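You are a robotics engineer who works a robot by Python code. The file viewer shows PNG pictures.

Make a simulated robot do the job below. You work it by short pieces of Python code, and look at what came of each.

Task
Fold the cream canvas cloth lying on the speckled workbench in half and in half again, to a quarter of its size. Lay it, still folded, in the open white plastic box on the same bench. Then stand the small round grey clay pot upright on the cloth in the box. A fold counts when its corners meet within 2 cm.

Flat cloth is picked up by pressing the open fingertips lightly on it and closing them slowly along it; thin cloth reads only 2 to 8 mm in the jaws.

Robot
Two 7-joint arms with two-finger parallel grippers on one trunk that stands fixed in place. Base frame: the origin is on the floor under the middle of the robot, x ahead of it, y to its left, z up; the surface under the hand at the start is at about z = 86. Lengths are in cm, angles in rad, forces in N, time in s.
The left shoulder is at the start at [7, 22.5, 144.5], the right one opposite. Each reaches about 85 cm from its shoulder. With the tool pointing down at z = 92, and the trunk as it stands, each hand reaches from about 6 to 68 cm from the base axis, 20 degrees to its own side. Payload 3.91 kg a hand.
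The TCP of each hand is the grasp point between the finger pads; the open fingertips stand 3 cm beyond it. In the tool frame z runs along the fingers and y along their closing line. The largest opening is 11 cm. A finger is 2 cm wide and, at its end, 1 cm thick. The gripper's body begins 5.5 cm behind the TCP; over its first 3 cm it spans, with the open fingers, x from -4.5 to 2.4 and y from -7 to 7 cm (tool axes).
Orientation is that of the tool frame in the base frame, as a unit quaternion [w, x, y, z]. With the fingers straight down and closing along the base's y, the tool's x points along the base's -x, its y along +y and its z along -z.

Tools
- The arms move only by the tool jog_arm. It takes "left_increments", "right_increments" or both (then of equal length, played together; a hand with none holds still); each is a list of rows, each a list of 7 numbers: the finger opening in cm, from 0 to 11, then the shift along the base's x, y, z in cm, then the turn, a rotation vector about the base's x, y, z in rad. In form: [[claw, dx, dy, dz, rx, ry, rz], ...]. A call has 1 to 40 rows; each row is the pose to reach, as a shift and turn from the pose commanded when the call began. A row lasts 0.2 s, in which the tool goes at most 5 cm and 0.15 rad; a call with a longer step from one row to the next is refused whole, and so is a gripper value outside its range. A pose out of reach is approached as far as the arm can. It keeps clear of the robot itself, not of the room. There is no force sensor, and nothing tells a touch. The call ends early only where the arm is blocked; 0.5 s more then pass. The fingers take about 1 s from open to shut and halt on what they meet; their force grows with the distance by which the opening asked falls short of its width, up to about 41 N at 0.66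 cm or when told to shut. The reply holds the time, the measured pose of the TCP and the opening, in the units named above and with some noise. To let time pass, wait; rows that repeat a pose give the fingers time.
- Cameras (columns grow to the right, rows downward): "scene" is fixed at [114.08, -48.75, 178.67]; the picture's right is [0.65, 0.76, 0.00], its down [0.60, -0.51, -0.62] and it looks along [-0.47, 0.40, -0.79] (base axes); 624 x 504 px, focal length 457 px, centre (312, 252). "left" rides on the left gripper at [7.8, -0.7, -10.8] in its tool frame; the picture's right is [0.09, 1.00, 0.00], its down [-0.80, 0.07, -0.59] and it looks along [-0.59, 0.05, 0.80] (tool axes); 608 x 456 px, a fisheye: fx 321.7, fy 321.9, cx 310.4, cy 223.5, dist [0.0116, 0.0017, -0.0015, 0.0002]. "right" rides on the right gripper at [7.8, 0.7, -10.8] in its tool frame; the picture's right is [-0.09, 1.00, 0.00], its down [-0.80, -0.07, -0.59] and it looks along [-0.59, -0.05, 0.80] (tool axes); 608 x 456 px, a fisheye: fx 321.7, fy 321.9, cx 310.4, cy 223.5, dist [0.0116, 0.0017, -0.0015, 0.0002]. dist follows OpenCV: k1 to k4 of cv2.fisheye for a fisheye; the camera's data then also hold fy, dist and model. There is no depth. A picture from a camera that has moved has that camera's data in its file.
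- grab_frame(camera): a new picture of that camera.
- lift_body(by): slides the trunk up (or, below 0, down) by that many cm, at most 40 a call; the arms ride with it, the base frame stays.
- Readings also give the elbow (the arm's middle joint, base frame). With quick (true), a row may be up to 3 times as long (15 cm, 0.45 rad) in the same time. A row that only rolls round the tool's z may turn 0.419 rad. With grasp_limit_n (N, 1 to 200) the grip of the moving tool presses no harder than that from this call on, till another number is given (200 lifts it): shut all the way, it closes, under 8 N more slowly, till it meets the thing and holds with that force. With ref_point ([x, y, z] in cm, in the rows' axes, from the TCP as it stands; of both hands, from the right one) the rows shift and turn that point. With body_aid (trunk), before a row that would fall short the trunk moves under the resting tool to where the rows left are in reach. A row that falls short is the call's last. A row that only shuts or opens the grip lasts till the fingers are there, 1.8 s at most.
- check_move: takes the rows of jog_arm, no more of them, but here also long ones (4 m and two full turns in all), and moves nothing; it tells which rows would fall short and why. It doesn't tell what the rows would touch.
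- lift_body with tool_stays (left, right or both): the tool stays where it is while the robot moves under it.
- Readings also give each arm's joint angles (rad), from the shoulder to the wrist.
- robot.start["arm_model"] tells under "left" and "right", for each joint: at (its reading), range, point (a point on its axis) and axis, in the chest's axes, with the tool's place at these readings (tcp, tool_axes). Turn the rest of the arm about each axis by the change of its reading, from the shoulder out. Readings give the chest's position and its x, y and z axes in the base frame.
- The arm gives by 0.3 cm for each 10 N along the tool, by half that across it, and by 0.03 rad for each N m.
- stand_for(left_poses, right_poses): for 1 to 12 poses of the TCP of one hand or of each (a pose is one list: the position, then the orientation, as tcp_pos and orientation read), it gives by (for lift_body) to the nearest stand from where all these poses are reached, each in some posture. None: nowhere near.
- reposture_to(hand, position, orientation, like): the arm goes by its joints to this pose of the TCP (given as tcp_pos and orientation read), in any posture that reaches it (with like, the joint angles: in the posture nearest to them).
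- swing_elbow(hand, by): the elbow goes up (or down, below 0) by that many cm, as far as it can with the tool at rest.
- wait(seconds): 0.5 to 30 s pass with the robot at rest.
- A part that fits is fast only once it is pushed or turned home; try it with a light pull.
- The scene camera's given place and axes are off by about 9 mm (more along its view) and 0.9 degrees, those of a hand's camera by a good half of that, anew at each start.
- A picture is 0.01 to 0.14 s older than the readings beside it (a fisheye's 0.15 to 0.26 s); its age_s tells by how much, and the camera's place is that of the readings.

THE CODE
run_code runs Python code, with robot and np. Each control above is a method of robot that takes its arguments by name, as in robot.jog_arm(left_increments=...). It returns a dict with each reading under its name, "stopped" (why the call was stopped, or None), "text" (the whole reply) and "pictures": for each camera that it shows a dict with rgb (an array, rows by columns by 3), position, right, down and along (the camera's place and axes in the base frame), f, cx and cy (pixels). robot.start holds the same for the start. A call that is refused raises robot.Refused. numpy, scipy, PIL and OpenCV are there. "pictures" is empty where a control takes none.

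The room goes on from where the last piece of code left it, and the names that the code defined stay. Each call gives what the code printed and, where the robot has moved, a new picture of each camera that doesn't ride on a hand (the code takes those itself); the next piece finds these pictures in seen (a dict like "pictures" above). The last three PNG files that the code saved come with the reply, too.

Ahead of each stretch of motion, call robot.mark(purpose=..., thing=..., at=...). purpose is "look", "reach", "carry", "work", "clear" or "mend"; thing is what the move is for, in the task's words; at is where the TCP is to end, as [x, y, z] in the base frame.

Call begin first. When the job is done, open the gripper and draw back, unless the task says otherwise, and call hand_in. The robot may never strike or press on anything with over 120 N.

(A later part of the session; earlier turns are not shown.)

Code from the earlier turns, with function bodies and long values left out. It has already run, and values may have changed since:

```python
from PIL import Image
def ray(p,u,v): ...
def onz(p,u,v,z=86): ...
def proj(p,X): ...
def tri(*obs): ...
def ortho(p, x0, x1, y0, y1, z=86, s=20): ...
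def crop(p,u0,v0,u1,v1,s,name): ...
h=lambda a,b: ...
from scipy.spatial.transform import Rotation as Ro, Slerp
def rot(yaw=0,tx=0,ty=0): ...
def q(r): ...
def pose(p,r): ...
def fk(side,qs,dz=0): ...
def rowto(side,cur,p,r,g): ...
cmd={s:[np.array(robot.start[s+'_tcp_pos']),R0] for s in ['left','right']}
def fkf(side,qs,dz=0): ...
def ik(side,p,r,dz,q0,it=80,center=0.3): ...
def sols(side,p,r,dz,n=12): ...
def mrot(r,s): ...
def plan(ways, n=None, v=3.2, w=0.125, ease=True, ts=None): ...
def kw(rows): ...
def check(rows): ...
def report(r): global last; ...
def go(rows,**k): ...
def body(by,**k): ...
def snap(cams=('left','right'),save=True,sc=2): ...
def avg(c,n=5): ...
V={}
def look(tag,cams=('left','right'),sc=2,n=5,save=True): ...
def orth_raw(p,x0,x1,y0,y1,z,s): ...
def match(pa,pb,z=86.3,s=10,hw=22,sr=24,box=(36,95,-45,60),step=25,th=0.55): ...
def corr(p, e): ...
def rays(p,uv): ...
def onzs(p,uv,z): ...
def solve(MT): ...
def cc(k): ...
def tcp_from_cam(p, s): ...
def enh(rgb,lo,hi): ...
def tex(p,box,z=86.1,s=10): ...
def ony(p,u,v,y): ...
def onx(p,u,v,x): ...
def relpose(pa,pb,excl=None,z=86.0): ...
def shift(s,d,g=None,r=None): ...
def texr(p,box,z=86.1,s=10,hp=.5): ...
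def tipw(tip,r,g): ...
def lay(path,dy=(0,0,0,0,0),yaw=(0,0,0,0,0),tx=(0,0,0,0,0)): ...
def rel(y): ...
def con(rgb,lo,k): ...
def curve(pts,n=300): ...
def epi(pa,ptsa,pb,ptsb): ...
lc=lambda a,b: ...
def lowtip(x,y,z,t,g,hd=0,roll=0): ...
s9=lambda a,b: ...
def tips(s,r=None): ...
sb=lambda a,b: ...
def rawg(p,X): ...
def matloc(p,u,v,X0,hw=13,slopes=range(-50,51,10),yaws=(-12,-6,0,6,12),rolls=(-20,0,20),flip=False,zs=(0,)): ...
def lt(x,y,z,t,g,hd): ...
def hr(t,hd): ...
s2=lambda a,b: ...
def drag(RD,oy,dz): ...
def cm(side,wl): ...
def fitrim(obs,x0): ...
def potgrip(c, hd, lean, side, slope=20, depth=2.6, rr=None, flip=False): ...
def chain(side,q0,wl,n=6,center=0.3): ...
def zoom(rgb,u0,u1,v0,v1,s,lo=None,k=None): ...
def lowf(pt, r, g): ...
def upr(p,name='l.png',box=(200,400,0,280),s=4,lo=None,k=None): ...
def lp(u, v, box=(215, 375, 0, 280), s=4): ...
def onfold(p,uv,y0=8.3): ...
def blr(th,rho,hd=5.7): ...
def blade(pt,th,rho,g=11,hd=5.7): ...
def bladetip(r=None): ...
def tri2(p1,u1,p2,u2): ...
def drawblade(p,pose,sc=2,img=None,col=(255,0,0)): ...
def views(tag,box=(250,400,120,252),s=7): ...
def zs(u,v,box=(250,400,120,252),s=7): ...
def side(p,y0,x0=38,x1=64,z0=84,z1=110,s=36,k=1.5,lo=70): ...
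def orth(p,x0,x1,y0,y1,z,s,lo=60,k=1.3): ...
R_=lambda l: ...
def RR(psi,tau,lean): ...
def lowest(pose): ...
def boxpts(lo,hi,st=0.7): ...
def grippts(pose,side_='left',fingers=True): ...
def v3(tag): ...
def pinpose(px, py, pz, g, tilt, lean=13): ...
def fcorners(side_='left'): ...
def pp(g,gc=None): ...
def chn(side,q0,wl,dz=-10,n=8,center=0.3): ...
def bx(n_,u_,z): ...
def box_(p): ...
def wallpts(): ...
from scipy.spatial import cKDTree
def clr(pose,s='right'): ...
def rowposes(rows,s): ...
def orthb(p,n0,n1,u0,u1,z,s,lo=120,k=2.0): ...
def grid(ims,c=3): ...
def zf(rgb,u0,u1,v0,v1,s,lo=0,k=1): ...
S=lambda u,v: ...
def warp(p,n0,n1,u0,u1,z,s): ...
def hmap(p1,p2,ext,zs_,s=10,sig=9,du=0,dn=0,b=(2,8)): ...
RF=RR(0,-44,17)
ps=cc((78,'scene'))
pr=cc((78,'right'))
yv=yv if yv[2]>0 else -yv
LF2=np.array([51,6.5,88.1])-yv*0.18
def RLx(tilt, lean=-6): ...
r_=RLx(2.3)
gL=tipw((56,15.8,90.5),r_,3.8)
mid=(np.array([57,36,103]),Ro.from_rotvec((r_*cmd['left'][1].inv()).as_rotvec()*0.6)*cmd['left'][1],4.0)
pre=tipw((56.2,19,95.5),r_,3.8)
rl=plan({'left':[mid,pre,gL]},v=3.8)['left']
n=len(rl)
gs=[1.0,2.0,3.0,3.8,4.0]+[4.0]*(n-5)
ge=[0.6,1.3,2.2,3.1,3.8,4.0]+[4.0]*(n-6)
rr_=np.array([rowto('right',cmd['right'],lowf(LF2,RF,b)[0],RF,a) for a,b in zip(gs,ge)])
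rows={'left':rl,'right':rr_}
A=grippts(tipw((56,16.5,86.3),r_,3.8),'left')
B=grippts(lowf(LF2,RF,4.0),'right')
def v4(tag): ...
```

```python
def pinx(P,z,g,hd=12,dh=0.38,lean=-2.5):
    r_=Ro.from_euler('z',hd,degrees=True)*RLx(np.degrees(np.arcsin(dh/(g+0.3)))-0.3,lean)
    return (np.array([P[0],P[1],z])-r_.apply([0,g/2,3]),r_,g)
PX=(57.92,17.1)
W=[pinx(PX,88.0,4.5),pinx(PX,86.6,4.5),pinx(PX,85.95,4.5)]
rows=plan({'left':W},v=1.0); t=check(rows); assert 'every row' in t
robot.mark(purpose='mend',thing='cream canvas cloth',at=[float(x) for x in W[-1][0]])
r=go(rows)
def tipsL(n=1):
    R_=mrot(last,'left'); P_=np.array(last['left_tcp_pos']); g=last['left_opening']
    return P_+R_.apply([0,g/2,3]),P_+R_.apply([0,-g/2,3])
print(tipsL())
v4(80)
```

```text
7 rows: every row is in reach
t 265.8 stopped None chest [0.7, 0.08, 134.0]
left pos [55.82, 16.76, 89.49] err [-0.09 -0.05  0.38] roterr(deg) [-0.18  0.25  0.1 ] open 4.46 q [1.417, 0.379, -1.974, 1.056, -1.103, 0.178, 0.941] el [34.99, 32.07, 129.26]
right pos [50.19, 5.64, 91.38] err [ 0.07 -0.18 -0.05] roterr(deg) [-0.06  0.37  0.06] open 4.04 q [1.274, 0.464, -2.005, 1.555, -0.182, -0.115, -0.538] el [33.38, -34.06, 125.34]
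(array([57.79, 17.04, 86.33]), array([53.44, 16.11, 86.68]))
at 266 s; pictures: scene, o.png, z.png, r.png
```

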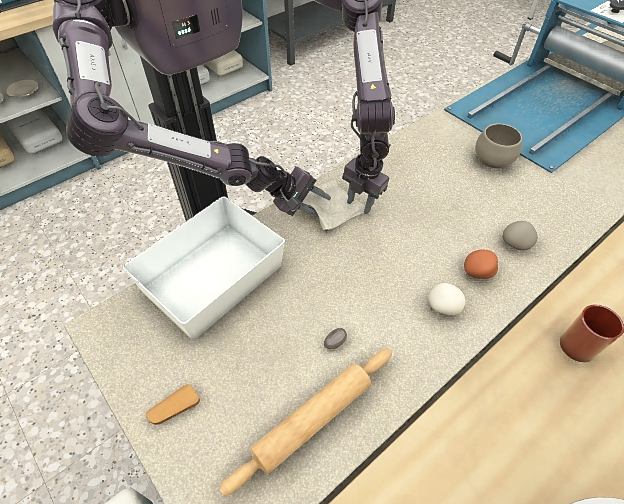

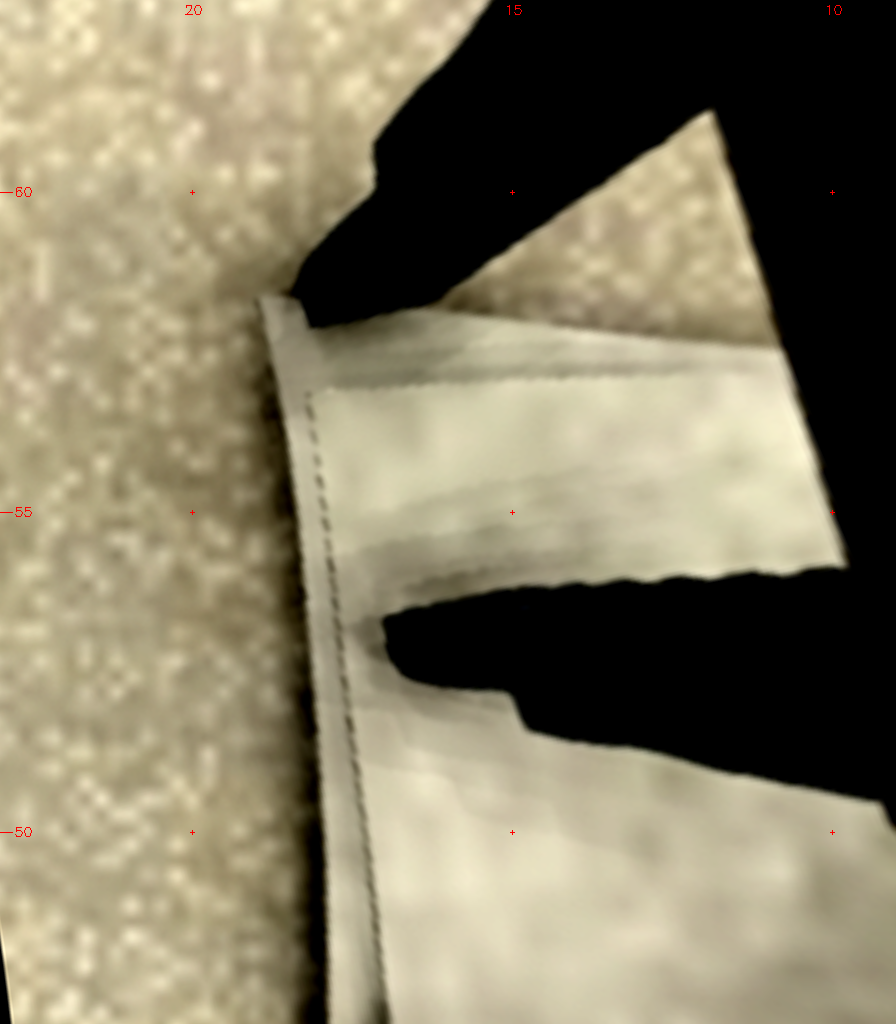

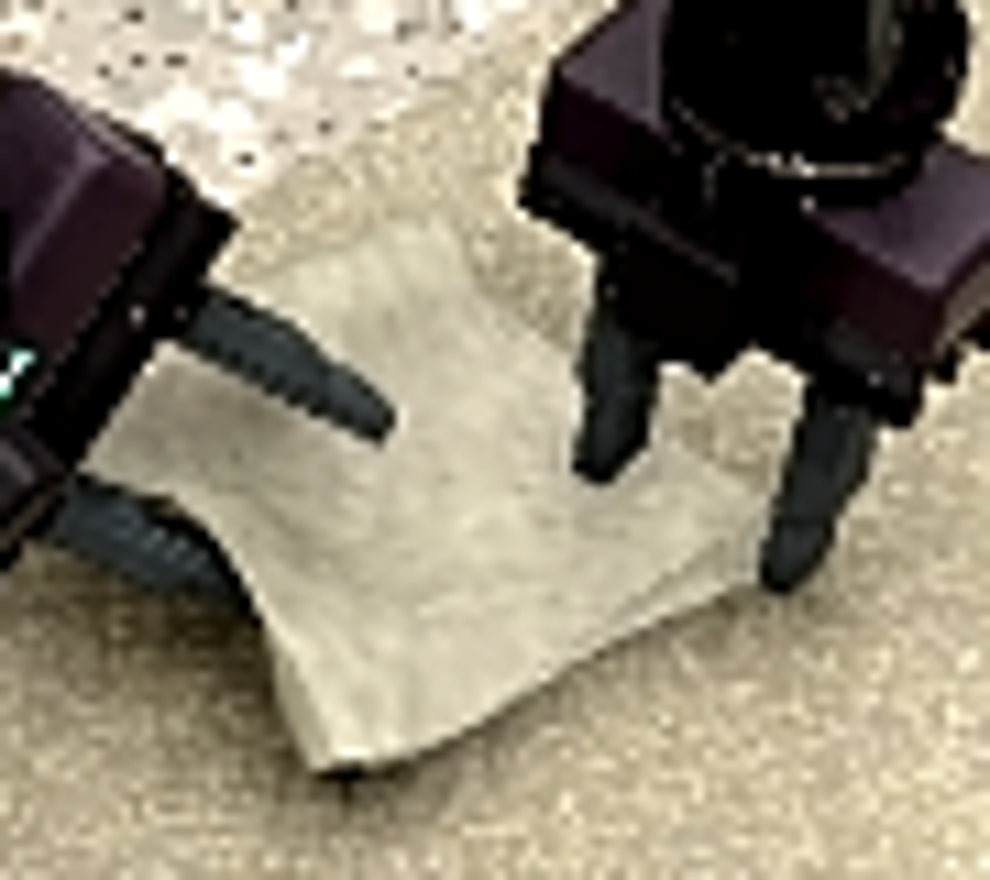

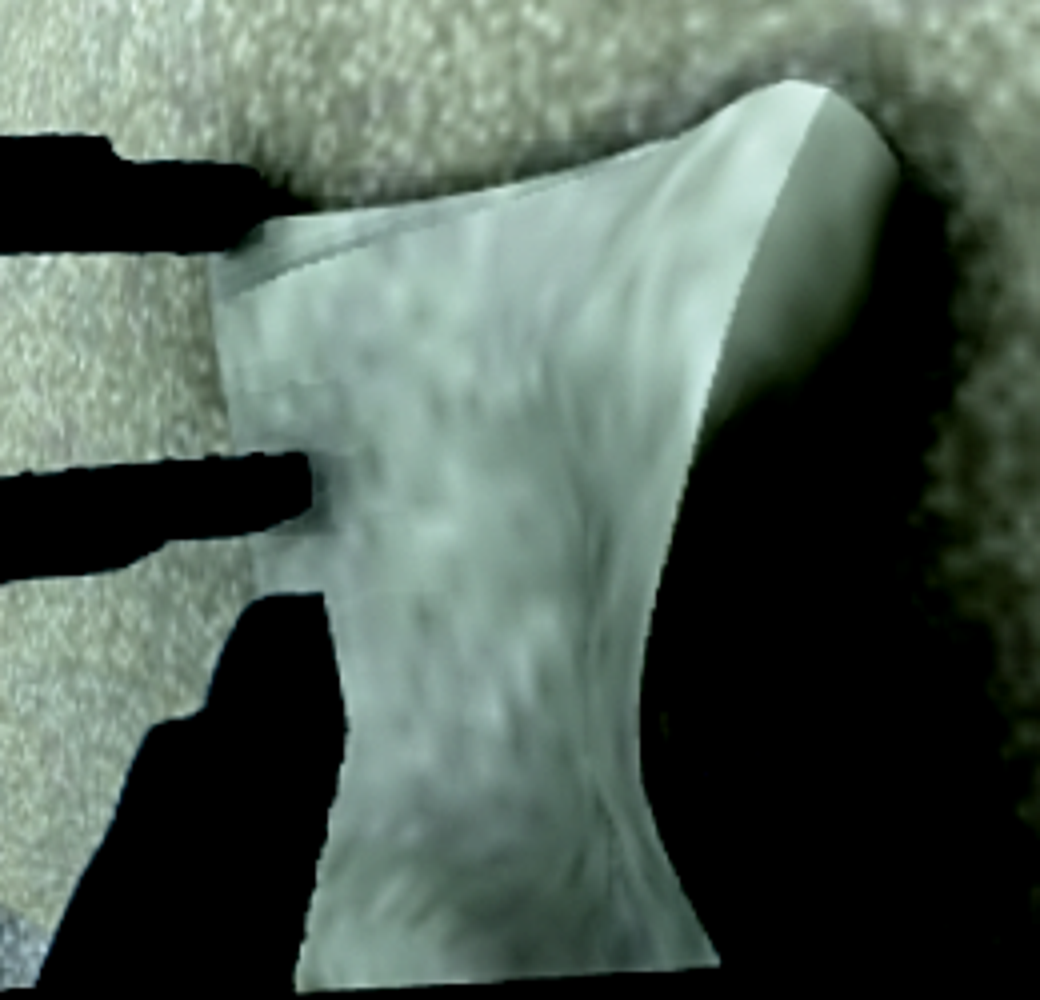

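```python
rows={'left':np.array([rowto('left',cmd['left'],*pinx(PX,z,4.5)) for z in(85.7,85.55)])}
robot.mark(purpose='mend',thing='cream canvas cloth',at=[float(x) for x in pinx(PX,85.55,3.4)[0]])
r=go(rows); print(tipsL())
gs=[4.15,3.8,3.4,3.4,3.4]; ge=[4.45,4.15,3.8,3.5,3.4]
rows={'left':np.array([rowto('left',cmd['left'],*pinx(PX,85.55,b)[:2],a) for a,b in zip(gs,ge)])}
if 85.95<tipsL()[0][2]<86.35:
    r=go(rows); print(tipsL())
v4(81)
```

```text
t 266.5 stopped None chest [0.51, 0.03, 134.03]
left pos [55.95, 16.8, 89.44] err [ 0.04 -0.01  0.73] roterr(deg) [-0.13 -0.07  0.34] open 4.45 q [1.412, 0.372, -1.976, 1.044, -1.1, 0.178, 0.939] el [34.98, 31.77, 128.93]
right pos [50.32, 5.81, 91.44] err [ 0.2  -0.01  0.01] roterr(deg) [-0.07  0.26  0.02] open 4.04 q [1.274, 0.464, -2.005, 1.552, -0.182, -0.113, -0.538] el [33.38, -34.06, 125.34]
(array([57.93, 17.09, 86.29]), array([53.6 , 16.14, 86.61]))
t 268.7 stopped None chest [0.5, 0.03, 134.11]
left pos [56.42, 16.82, 89.36] err [-0.1  -0.12  0.66] roterr(deg) [ 0.16 -0.1  -0.18] open 3.63 q [1.408, 0.333, -1.986, 0.969, -1.119, 0.225, 0.904] el [35.5, 30.62, 128.73]
right pos [50.31, 5.84, 91.46] err [0.19 0.02 0.03] roterr(deg) [-0.07  0.26  0.02] open 4.04 q [1.274, 0.461, -2.004, 1.55, -0.183, -0.112, -0.536] el [33.03, -34.15, 125.29]
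(array([57.93, 17.01, 86.2 ]), array([54.4 , 16.27, 86.55]))
at 269 s; pictures: scene, o.png, z.png, r.png
```

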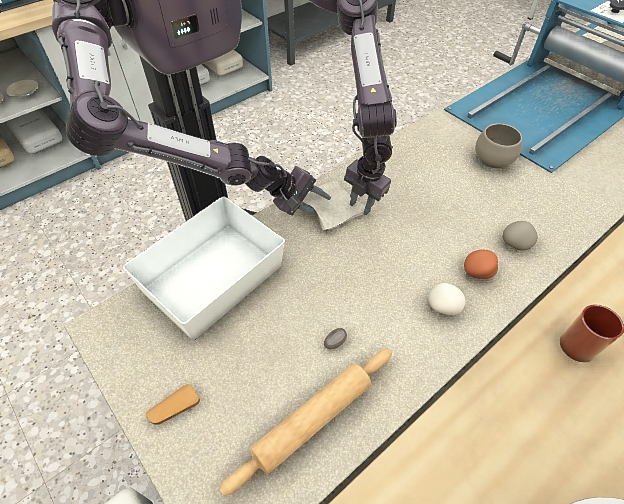

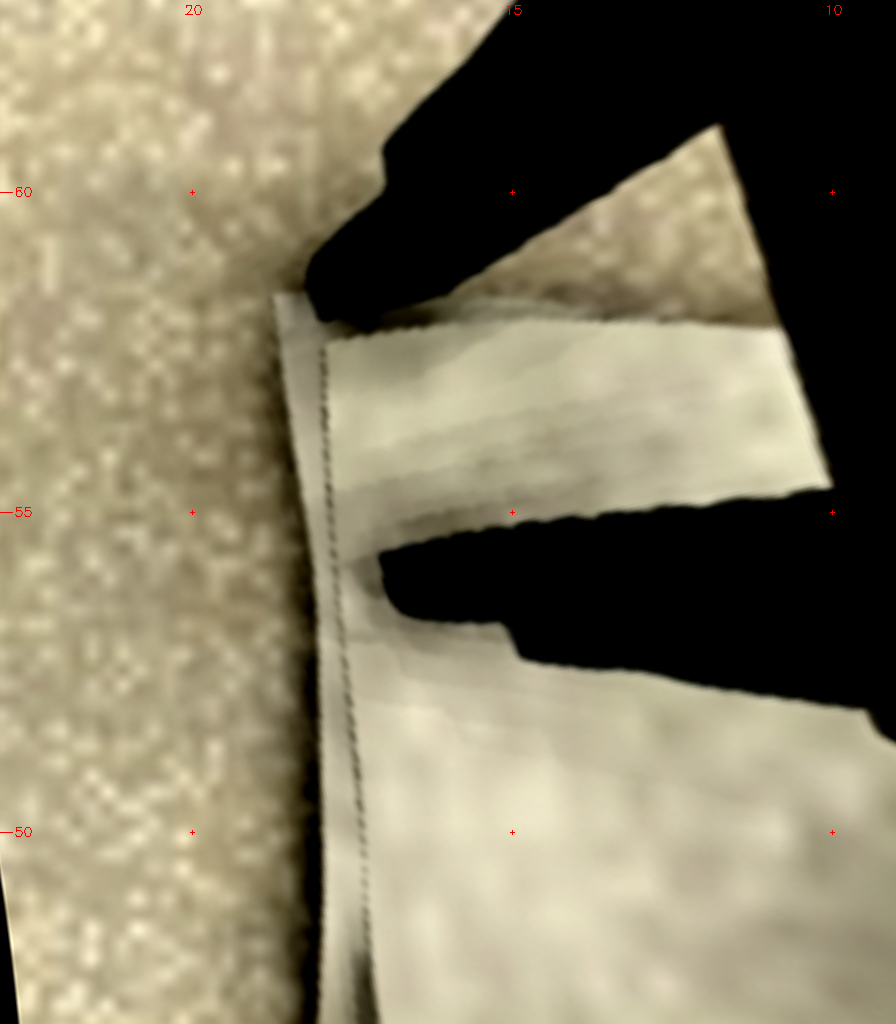

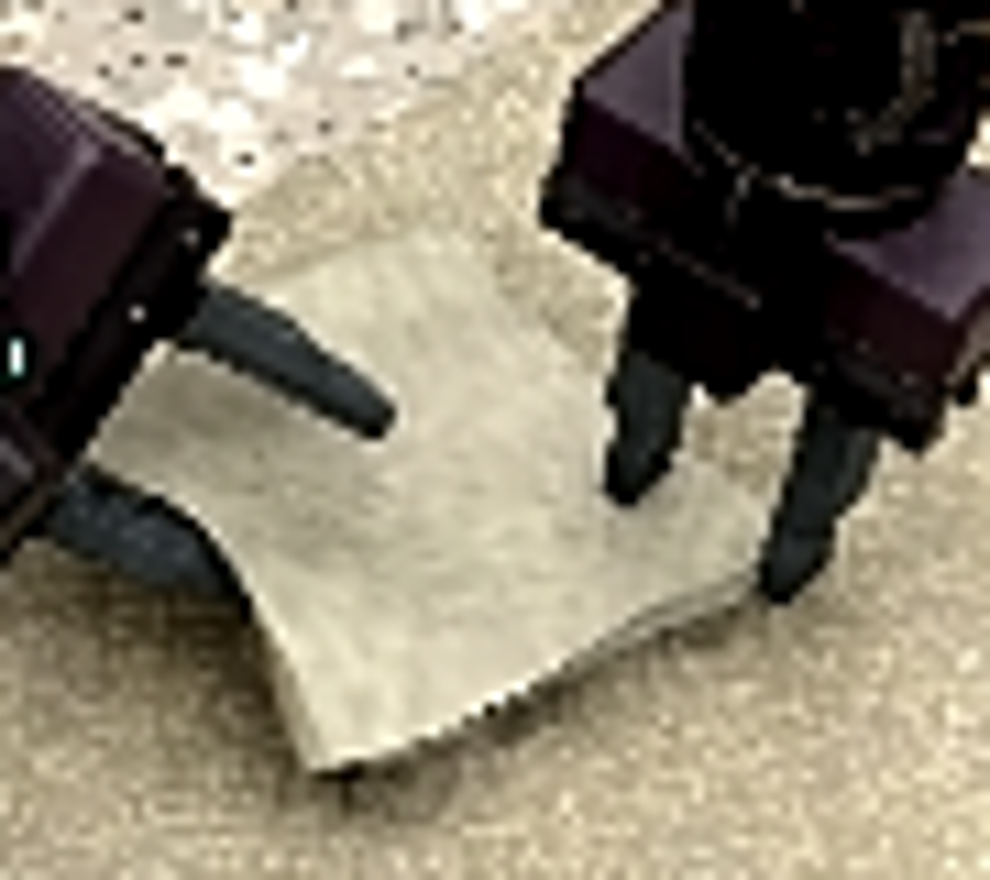

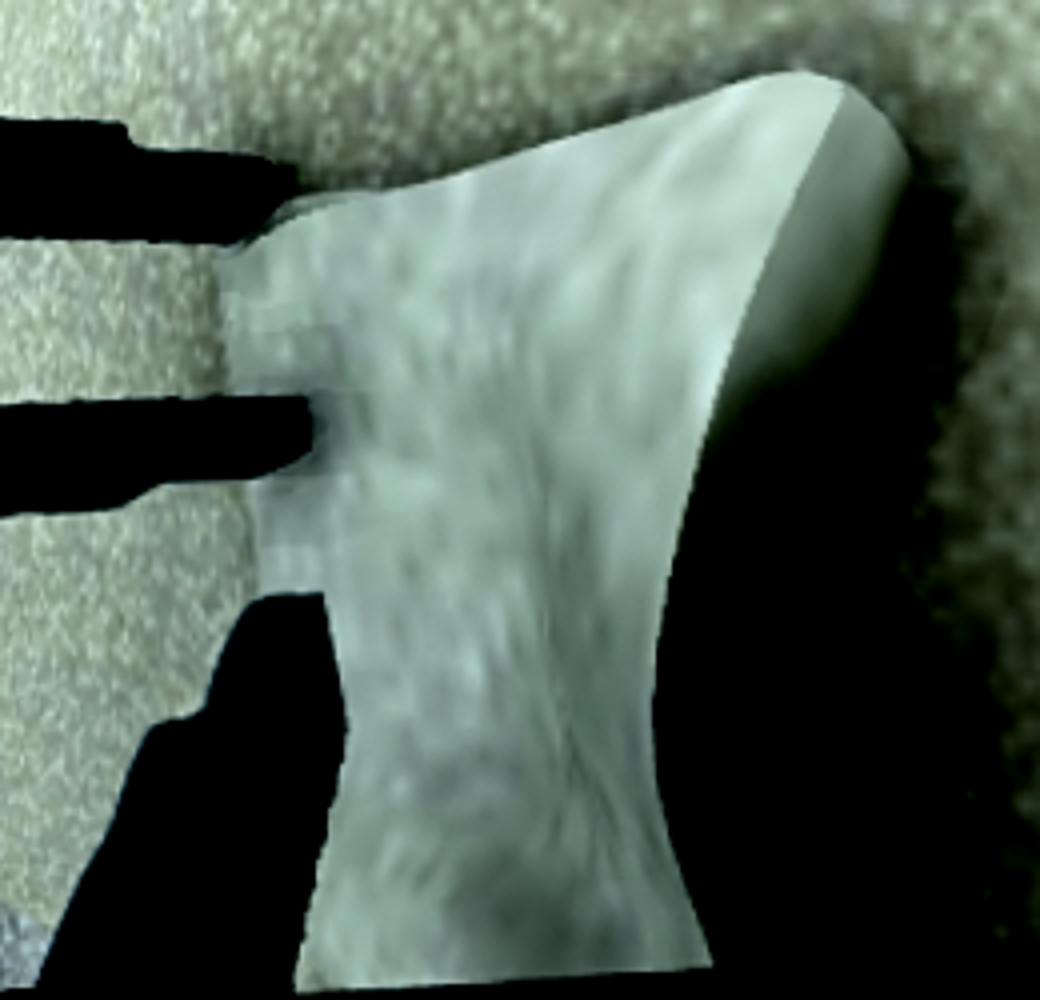

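```python
gs=[3.05,2.7,2.35,2.35,2.35]; ge=[3.45,3.15,2.85,2.6,2.55]; hd=[11.5,10,8.5,7.3,7]
rows=[rowto('left',cmd['left'],*pinx(PX,85.55,b,hd=c)[:2],a) for a,b,c in zip(gs,ge,hd)]
robot.mark(purpose='mend',thing='cream canvas cloth',at=[float(x) for x in pinx(PX,85.55,2.55,hd=7)[0]])
r=go({'left':np.array(rows)}); print(tipsL())
V[82,'left']=avg('left',8); a=orth(cc((82,'left')),50,62,11,21,86.5,60,lo=110,k=1.9)
# lift the pin first, then the whole hand
p0=pinx(PX,85.55,2.55,hd=7); dr=p0[0]+p0[1].apply([0,-2.55/2,3])
r1=Ro.from_euler('z',7,degrees=True)*RLx(0,-2.5); r2=Ro.from_euler('z',7,degrees=True)*RLx(-4,-3)
W=[(dr+[0,0,0.35]-r1.apply([0,-2.55/2,3]),r1,2.35),(dr+[0,0,1.3]-r2.apply([0,-2.55/2,3]),r2,2.35),tipw((55.5,15.5,90.5),Ro.from_euler('z',4,degrees=True)*RLx(-3,-5),2.35)]
rows=plan({'left':W},v=1.5,w=0.1); t=check(rows); assert 'every row' in t
robot.mark(purpose='clear',thing='cream canvas cloth',at=[float(x) for x in W[-1][0]])
r=go(rows)
v4(83); Image.fromarray(np.hstack([a,orth(cc((83,'left')),50,62,11,21,86.5,60,lo=110,k=1.9)])).save('o.png')
```

```text
t 270.1 stopped None chest [0.5, 0.01, 134.11]
left pos [57.15, 16.94, 89.35] err [ 0.12 -0.18  0.66] roterr(deg) [0.11 0.03 0.15] open 2.18 q [1.408, 0.264, -2.032, 0.846, -1.145, 0.318, 0.78] el [35.8, 28.91, 128.63]
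right pos [50.33, 5.81, 91.44] err [ 0.21 -0.01  0.01] roterr(deg) [-0.07  0.26  0.02] open 4.04 q [1.274, 0.463, -2.004, 1.548, -0.183, -0.112, -0.536] el [33.03, -34.15, 125.29]
(array([57.86, 16.9 , 86.24]), array([55.71, 16.63, 86.52]))
7 rows: every row is in reach
t 271.8 stopped None chest [0.6, 0.06, 133.95]
left pos [55.17, 15.76, 93.73] err [-0.16  0.01  0.25] roterr(deg) [0.26 0.19 0.19] open 2.39 q [1.499, 0.518, -1.934, 1.347, -1.068, 0.031, 0.918] el [33.78, 35.78, 131.41]
right pos [50.37, 5.86, 91.43] err [0.25 0.04 0.  ] roterr(deg) [-0.07  0.26  0.02] open 4.04 q [1.274, 0.464, -2.004, 1.553, -0.183, -0.115, -0.536] el [33.43, -34.29, 124.95]
at 272 s; pictures: scene, z.png, r.png, o.png
```

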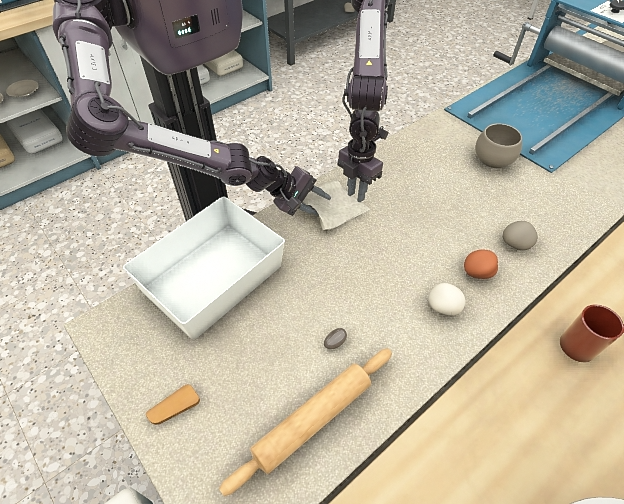

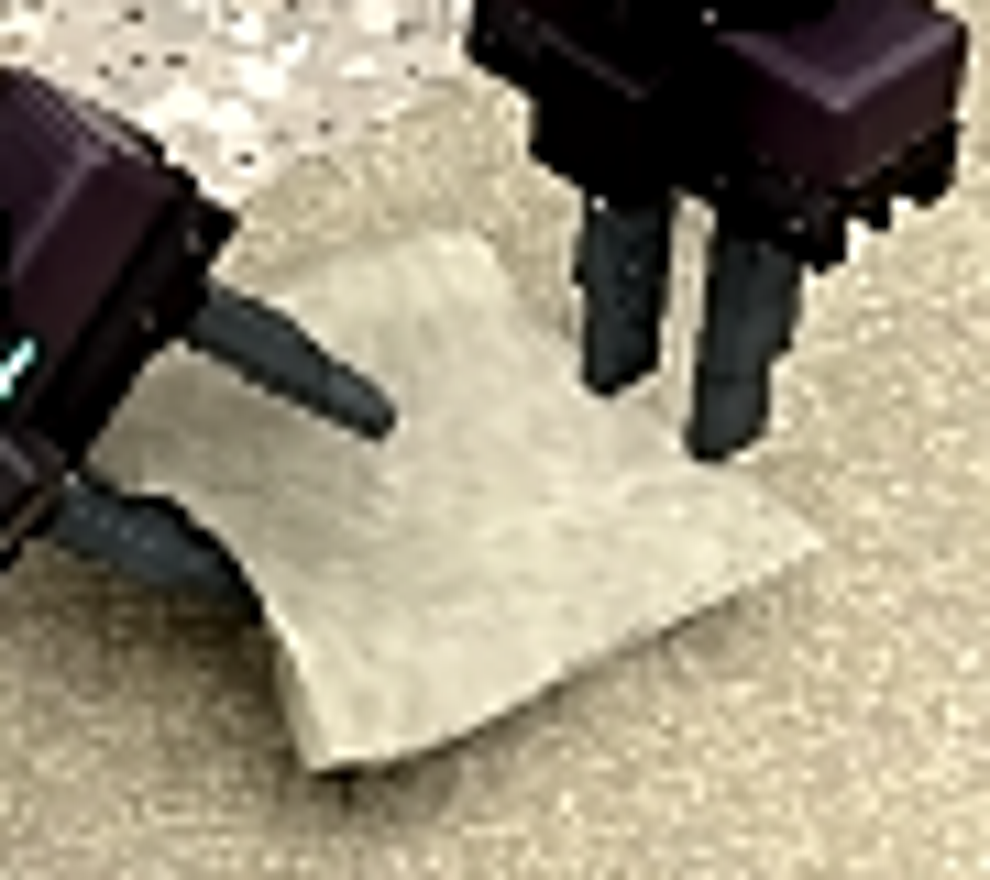

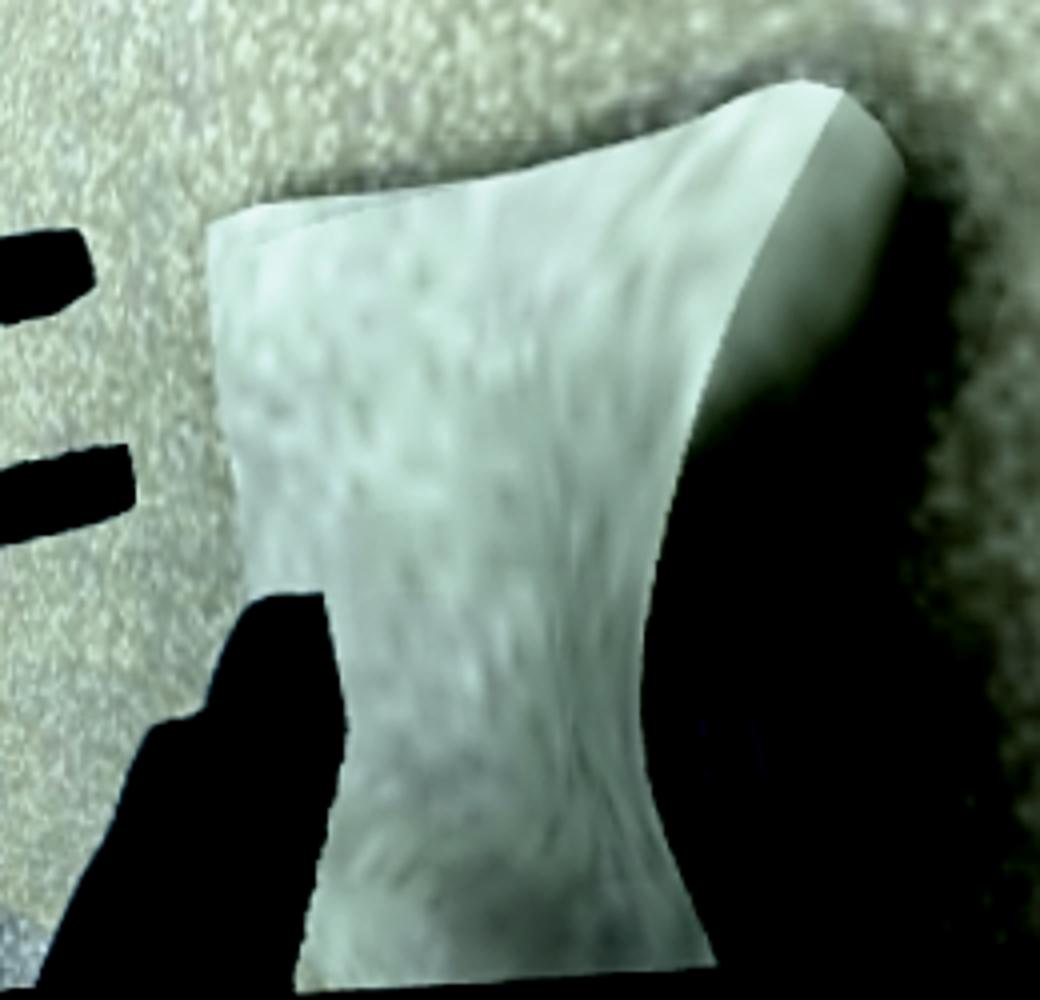

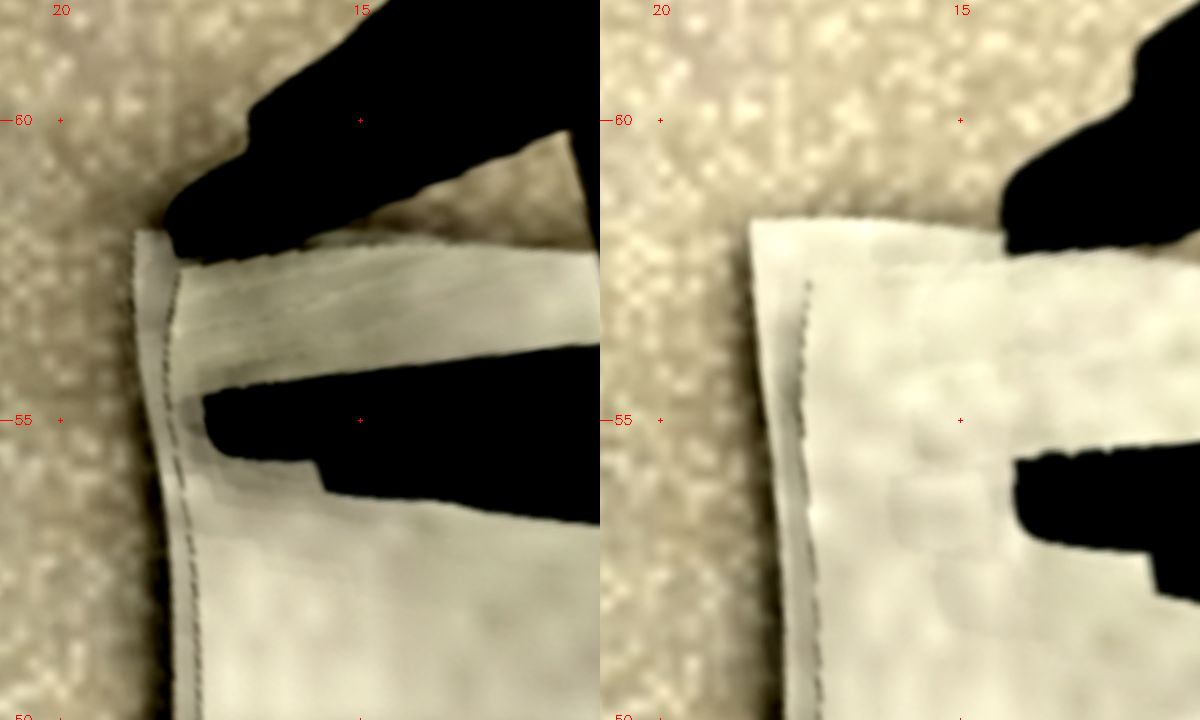

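```python
V[83,'scene']=avg('scene',60)
a=zf(V[78,'scene']['rgb'],312,352,208,238,17,60,1.4); b=zf(V[83,'scene']['rgb'],312,352,208,238,17,60,1.4)
Image.fromarray(np.hstack([a,b])).save('z.png')
Image.fromarray(V[83,'left']['rgb']).resize((1216,912),Image.BICUBIC).save('l.png')
Image.fromarray(orth(cc((83,'scene')),38,64,0,26,86.5,36,lo=80,k=1.6)).save('o.png')
```

```text
at 272 s; pictures: z.png, l.png, o.png
```

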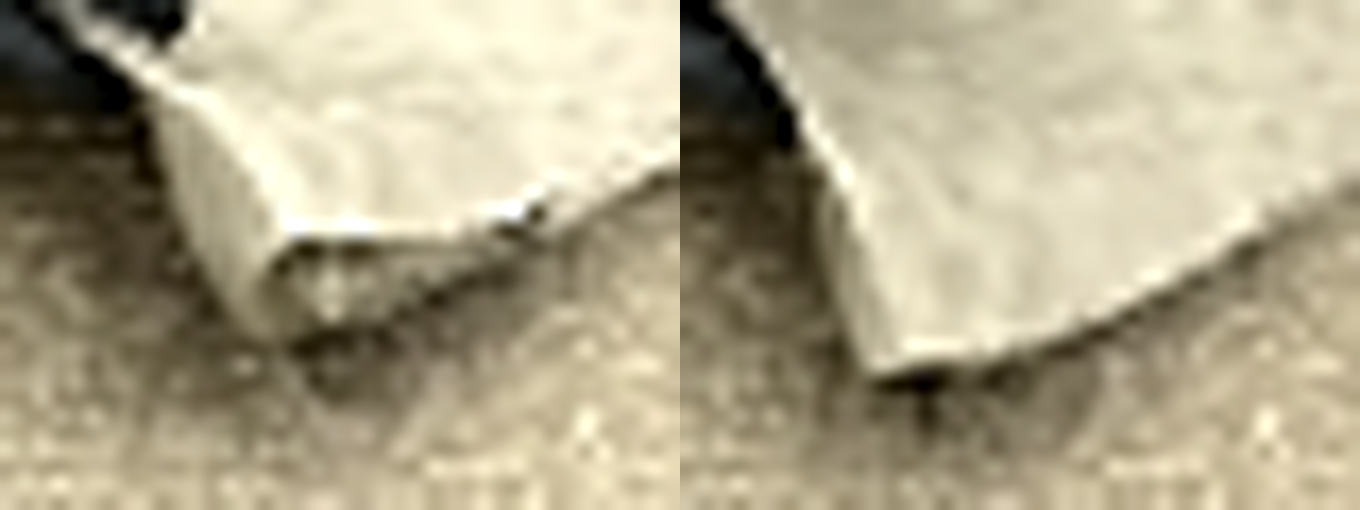

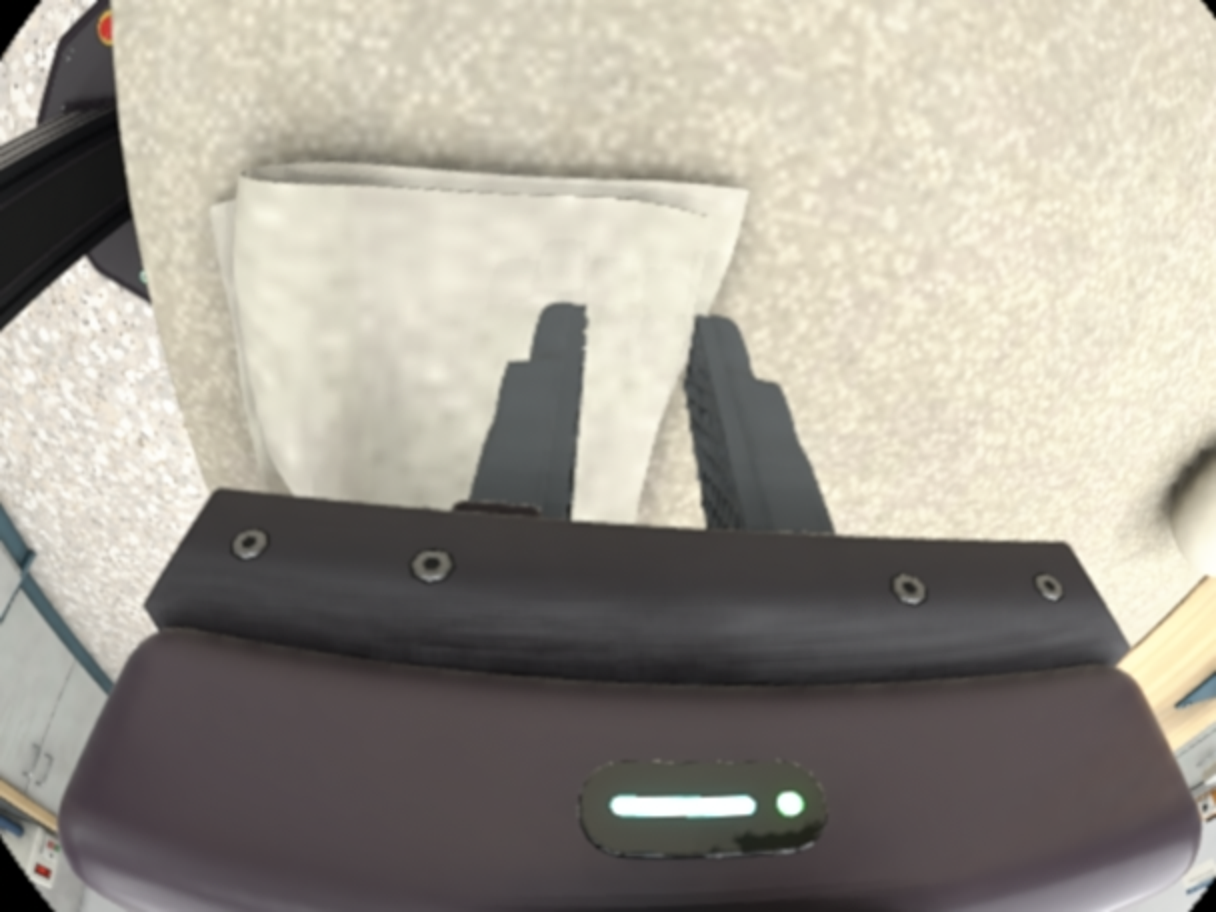

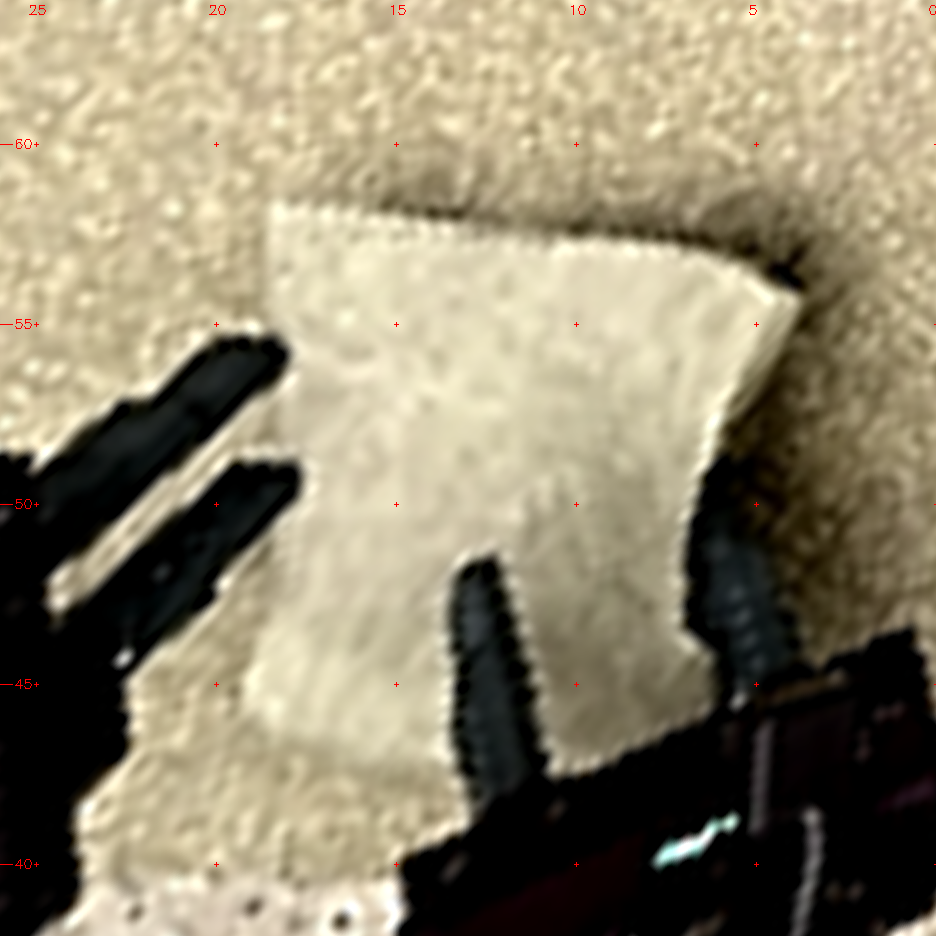

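```python
def pinc(P,z,g,hd,dh=0.38,lean=-4):
    # P: the camera-side inner corner of the pinning finger
    r_=Ro.from_euler('z',hd,degrees=True)*RLx(np.degrees(np.arcsin(dh/(g+0.3)))-0.3,lean)
    return (np.array([P[0],P[1],z])-r_.apply([1,g/2,3]),r_,g)
PC2=(57.92,18.15)
W=[pinc(PC2,89.0,5.2,13),pinc(PC2,87.5,6.0,17),pinc(PC2,86.4,6.0,17),pinc(PC2,85.85,6.0,17),pinc(PC2,85.52,6.0,17)]
rows=plan({'left':W},ts=[1.5,1.5,1.2,1,1]); print(rows['left']); t=check(rows); assert 'every row' in t
A=grippts(W[-1],'left'); B=grippts(lowf(LF2,RF,4.0),'right'); print('hand gap',cKDTree(A).query(B)[0].min())
robot.mark(purpose='mend',thing='cream canvas cloth',at=[float(x) for x in W[-1][0]])
r=go(rows); print(tipsL())
v4(84)
```

```text
[[ 3.3   0.18  0.43 -0.3   0.    0.04  0.05]
 [ 4.73  0.4   1.   -0.91  0.    0.11  0.13]
 [ 5.56  0.37  1.03 -1.7  -0.    0.12  0.19]
 [ 5.98  0.14  0.83 -2.57 -0.    0.11  0.22]
 [ 6.    0.12  0.82 -3.4  -0.    0.11  0.23]
 [ 6.    0.12  0.82 -4.06 -0.    0.11  0.23]
 [ 6.    0.12  0.82 -4.47 -0.    0.11  0.23]
 [ 6.    0.12  0.82 -4.68 -0.    0.11  0.23]
 [ 6.    0.12  0.82 -4.74 -0.    0.11  0.23]]
9 rows: every row is in reach
hand gap 4.210276254449168
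t 273.7 stopped None chest [0.53, 0.01, 134.05]
left pos [55.41, 16.6, 89.43] err [-0.04  0.03  0.69] roterr(deg) [-0.17 -0.2   0.08] open 6.01 q [1.386, 0.435, -1.909, 1.121, -1.086, 0.106, 1.023] el [34.46, 33.39, 128.36]
right pos [50.33, 5.83, 91.45] err [0.21 0.01 0.02] roterr(deg) [-0.07  0.26  0.02] open 4.04 q [1.274, 0.463, -2.004, 1.552, -0.182, -0.113, -0.538] el [33.43, -34.29, 124.95]
(array([58.19, 17.22, 86.28]), array([52.46, 15.46, 86.6 ]))
at 274 s; pictures: scene, o.png, z.png, r.png
```

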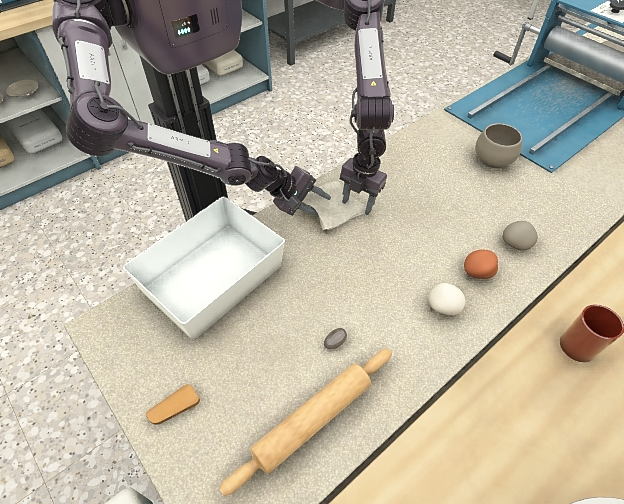

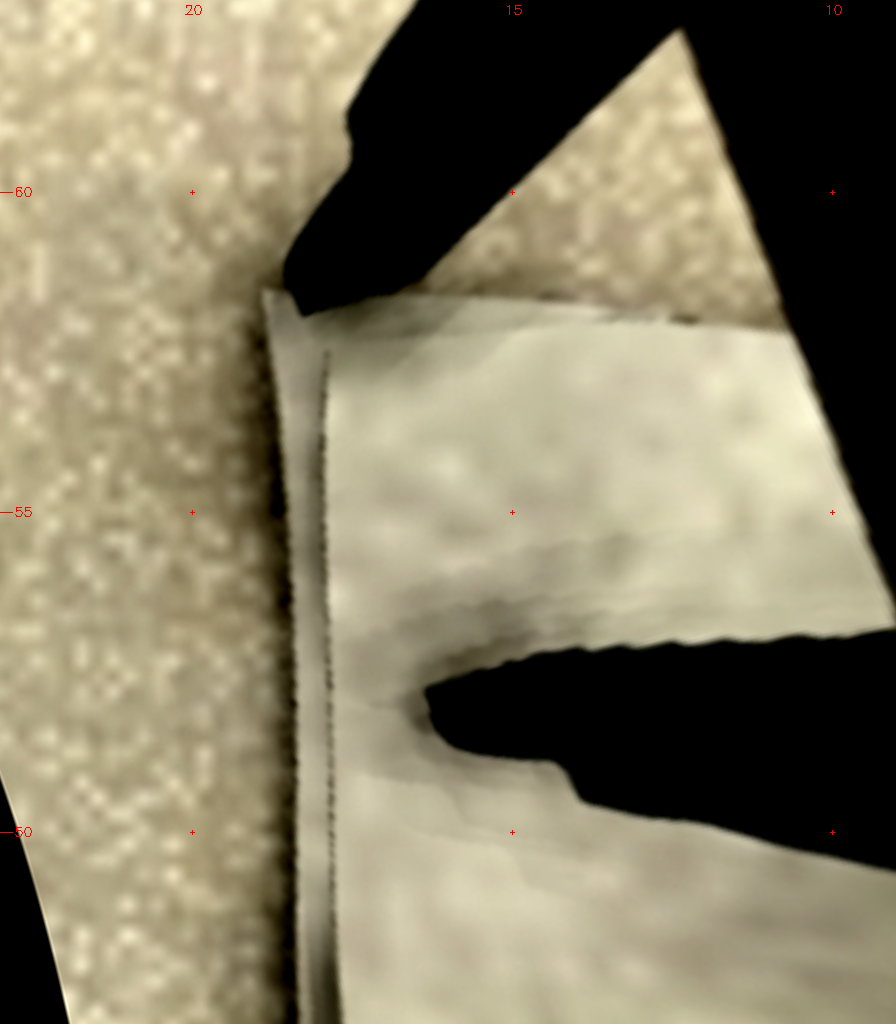

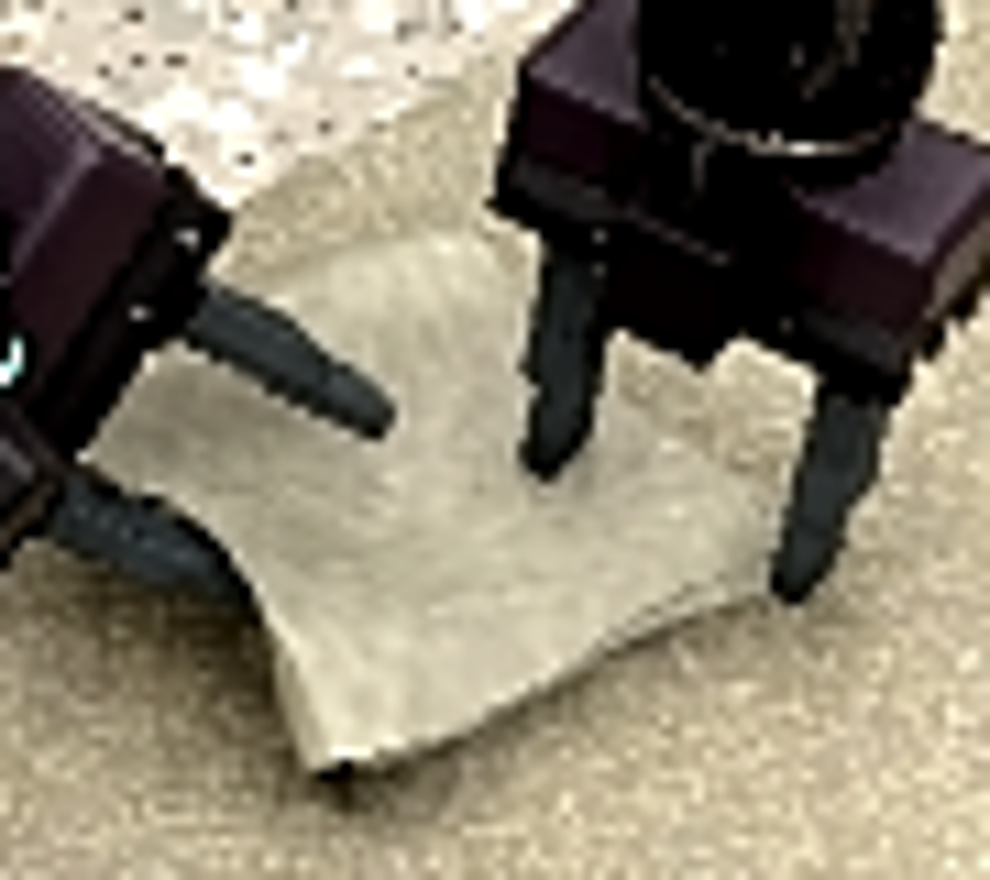

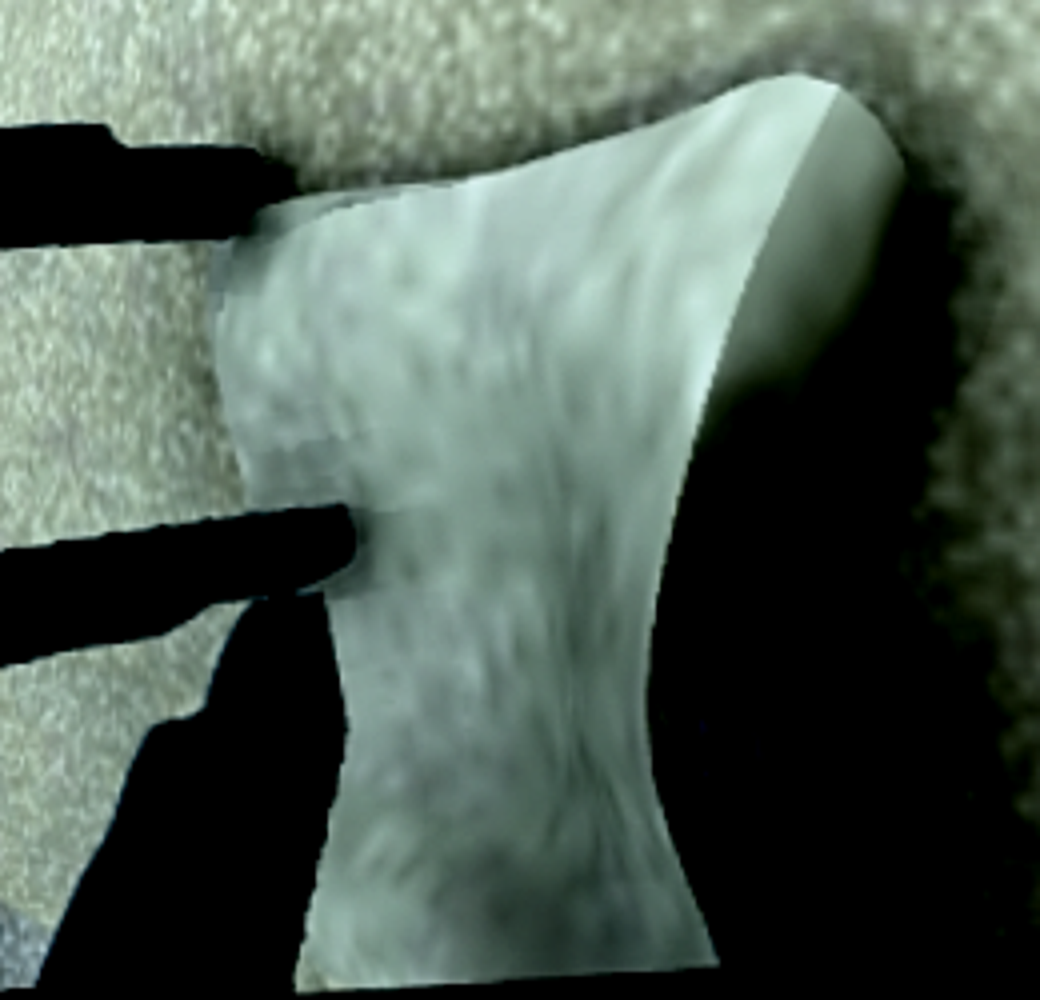

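```python
W=[pinc(PC2,85.52,g_,hd_) for g_,hd_ in[(6,15),(5.9,12.5),(5.8,10),(5.7,8),(5.65,7)]]
rows={'left':np.array([rowto('left',cmd['left'],w_[0],w_[1],g_) for w_,g_ in zip(W,[6,5.6,5.6,5.6,5.6])])}
robot.mark(purpose='mend',thing='cream canvas cloth',at=[float(x) for x in W[-1][0]])
r=go(rows); print(tipsL())
v4(85)
```

```text
t 275.5 stopped None chest [0.52, -0.01, 134.2]
left pos [55.59, 16.76, 89.36] err [ 0.19 -0.29  0.62] roterr(deg) [-0.16 -0.19  0.28] open 5.82 q [1.403, 0.419, -1.95, 1.098, -1.082, 0.148, 0.855] el [34.61, 32.83, 128.75]
right pos [50.33, 5.82, 91.45] err [0.21 0.   0.02] roterr(deg) [-0.07  0.26  0.02] open 4.04 q [1.274, 0.463, -2.004, 1.55, -0.183, -0.112, -0.536] el [33.02, -34.06, 125.34]
(array([58.33, 16.89, 86.21]), array([52.57, 16.15, 86.53]))
at 275 s; pictures: scene, o.png, z.png, r.png
```

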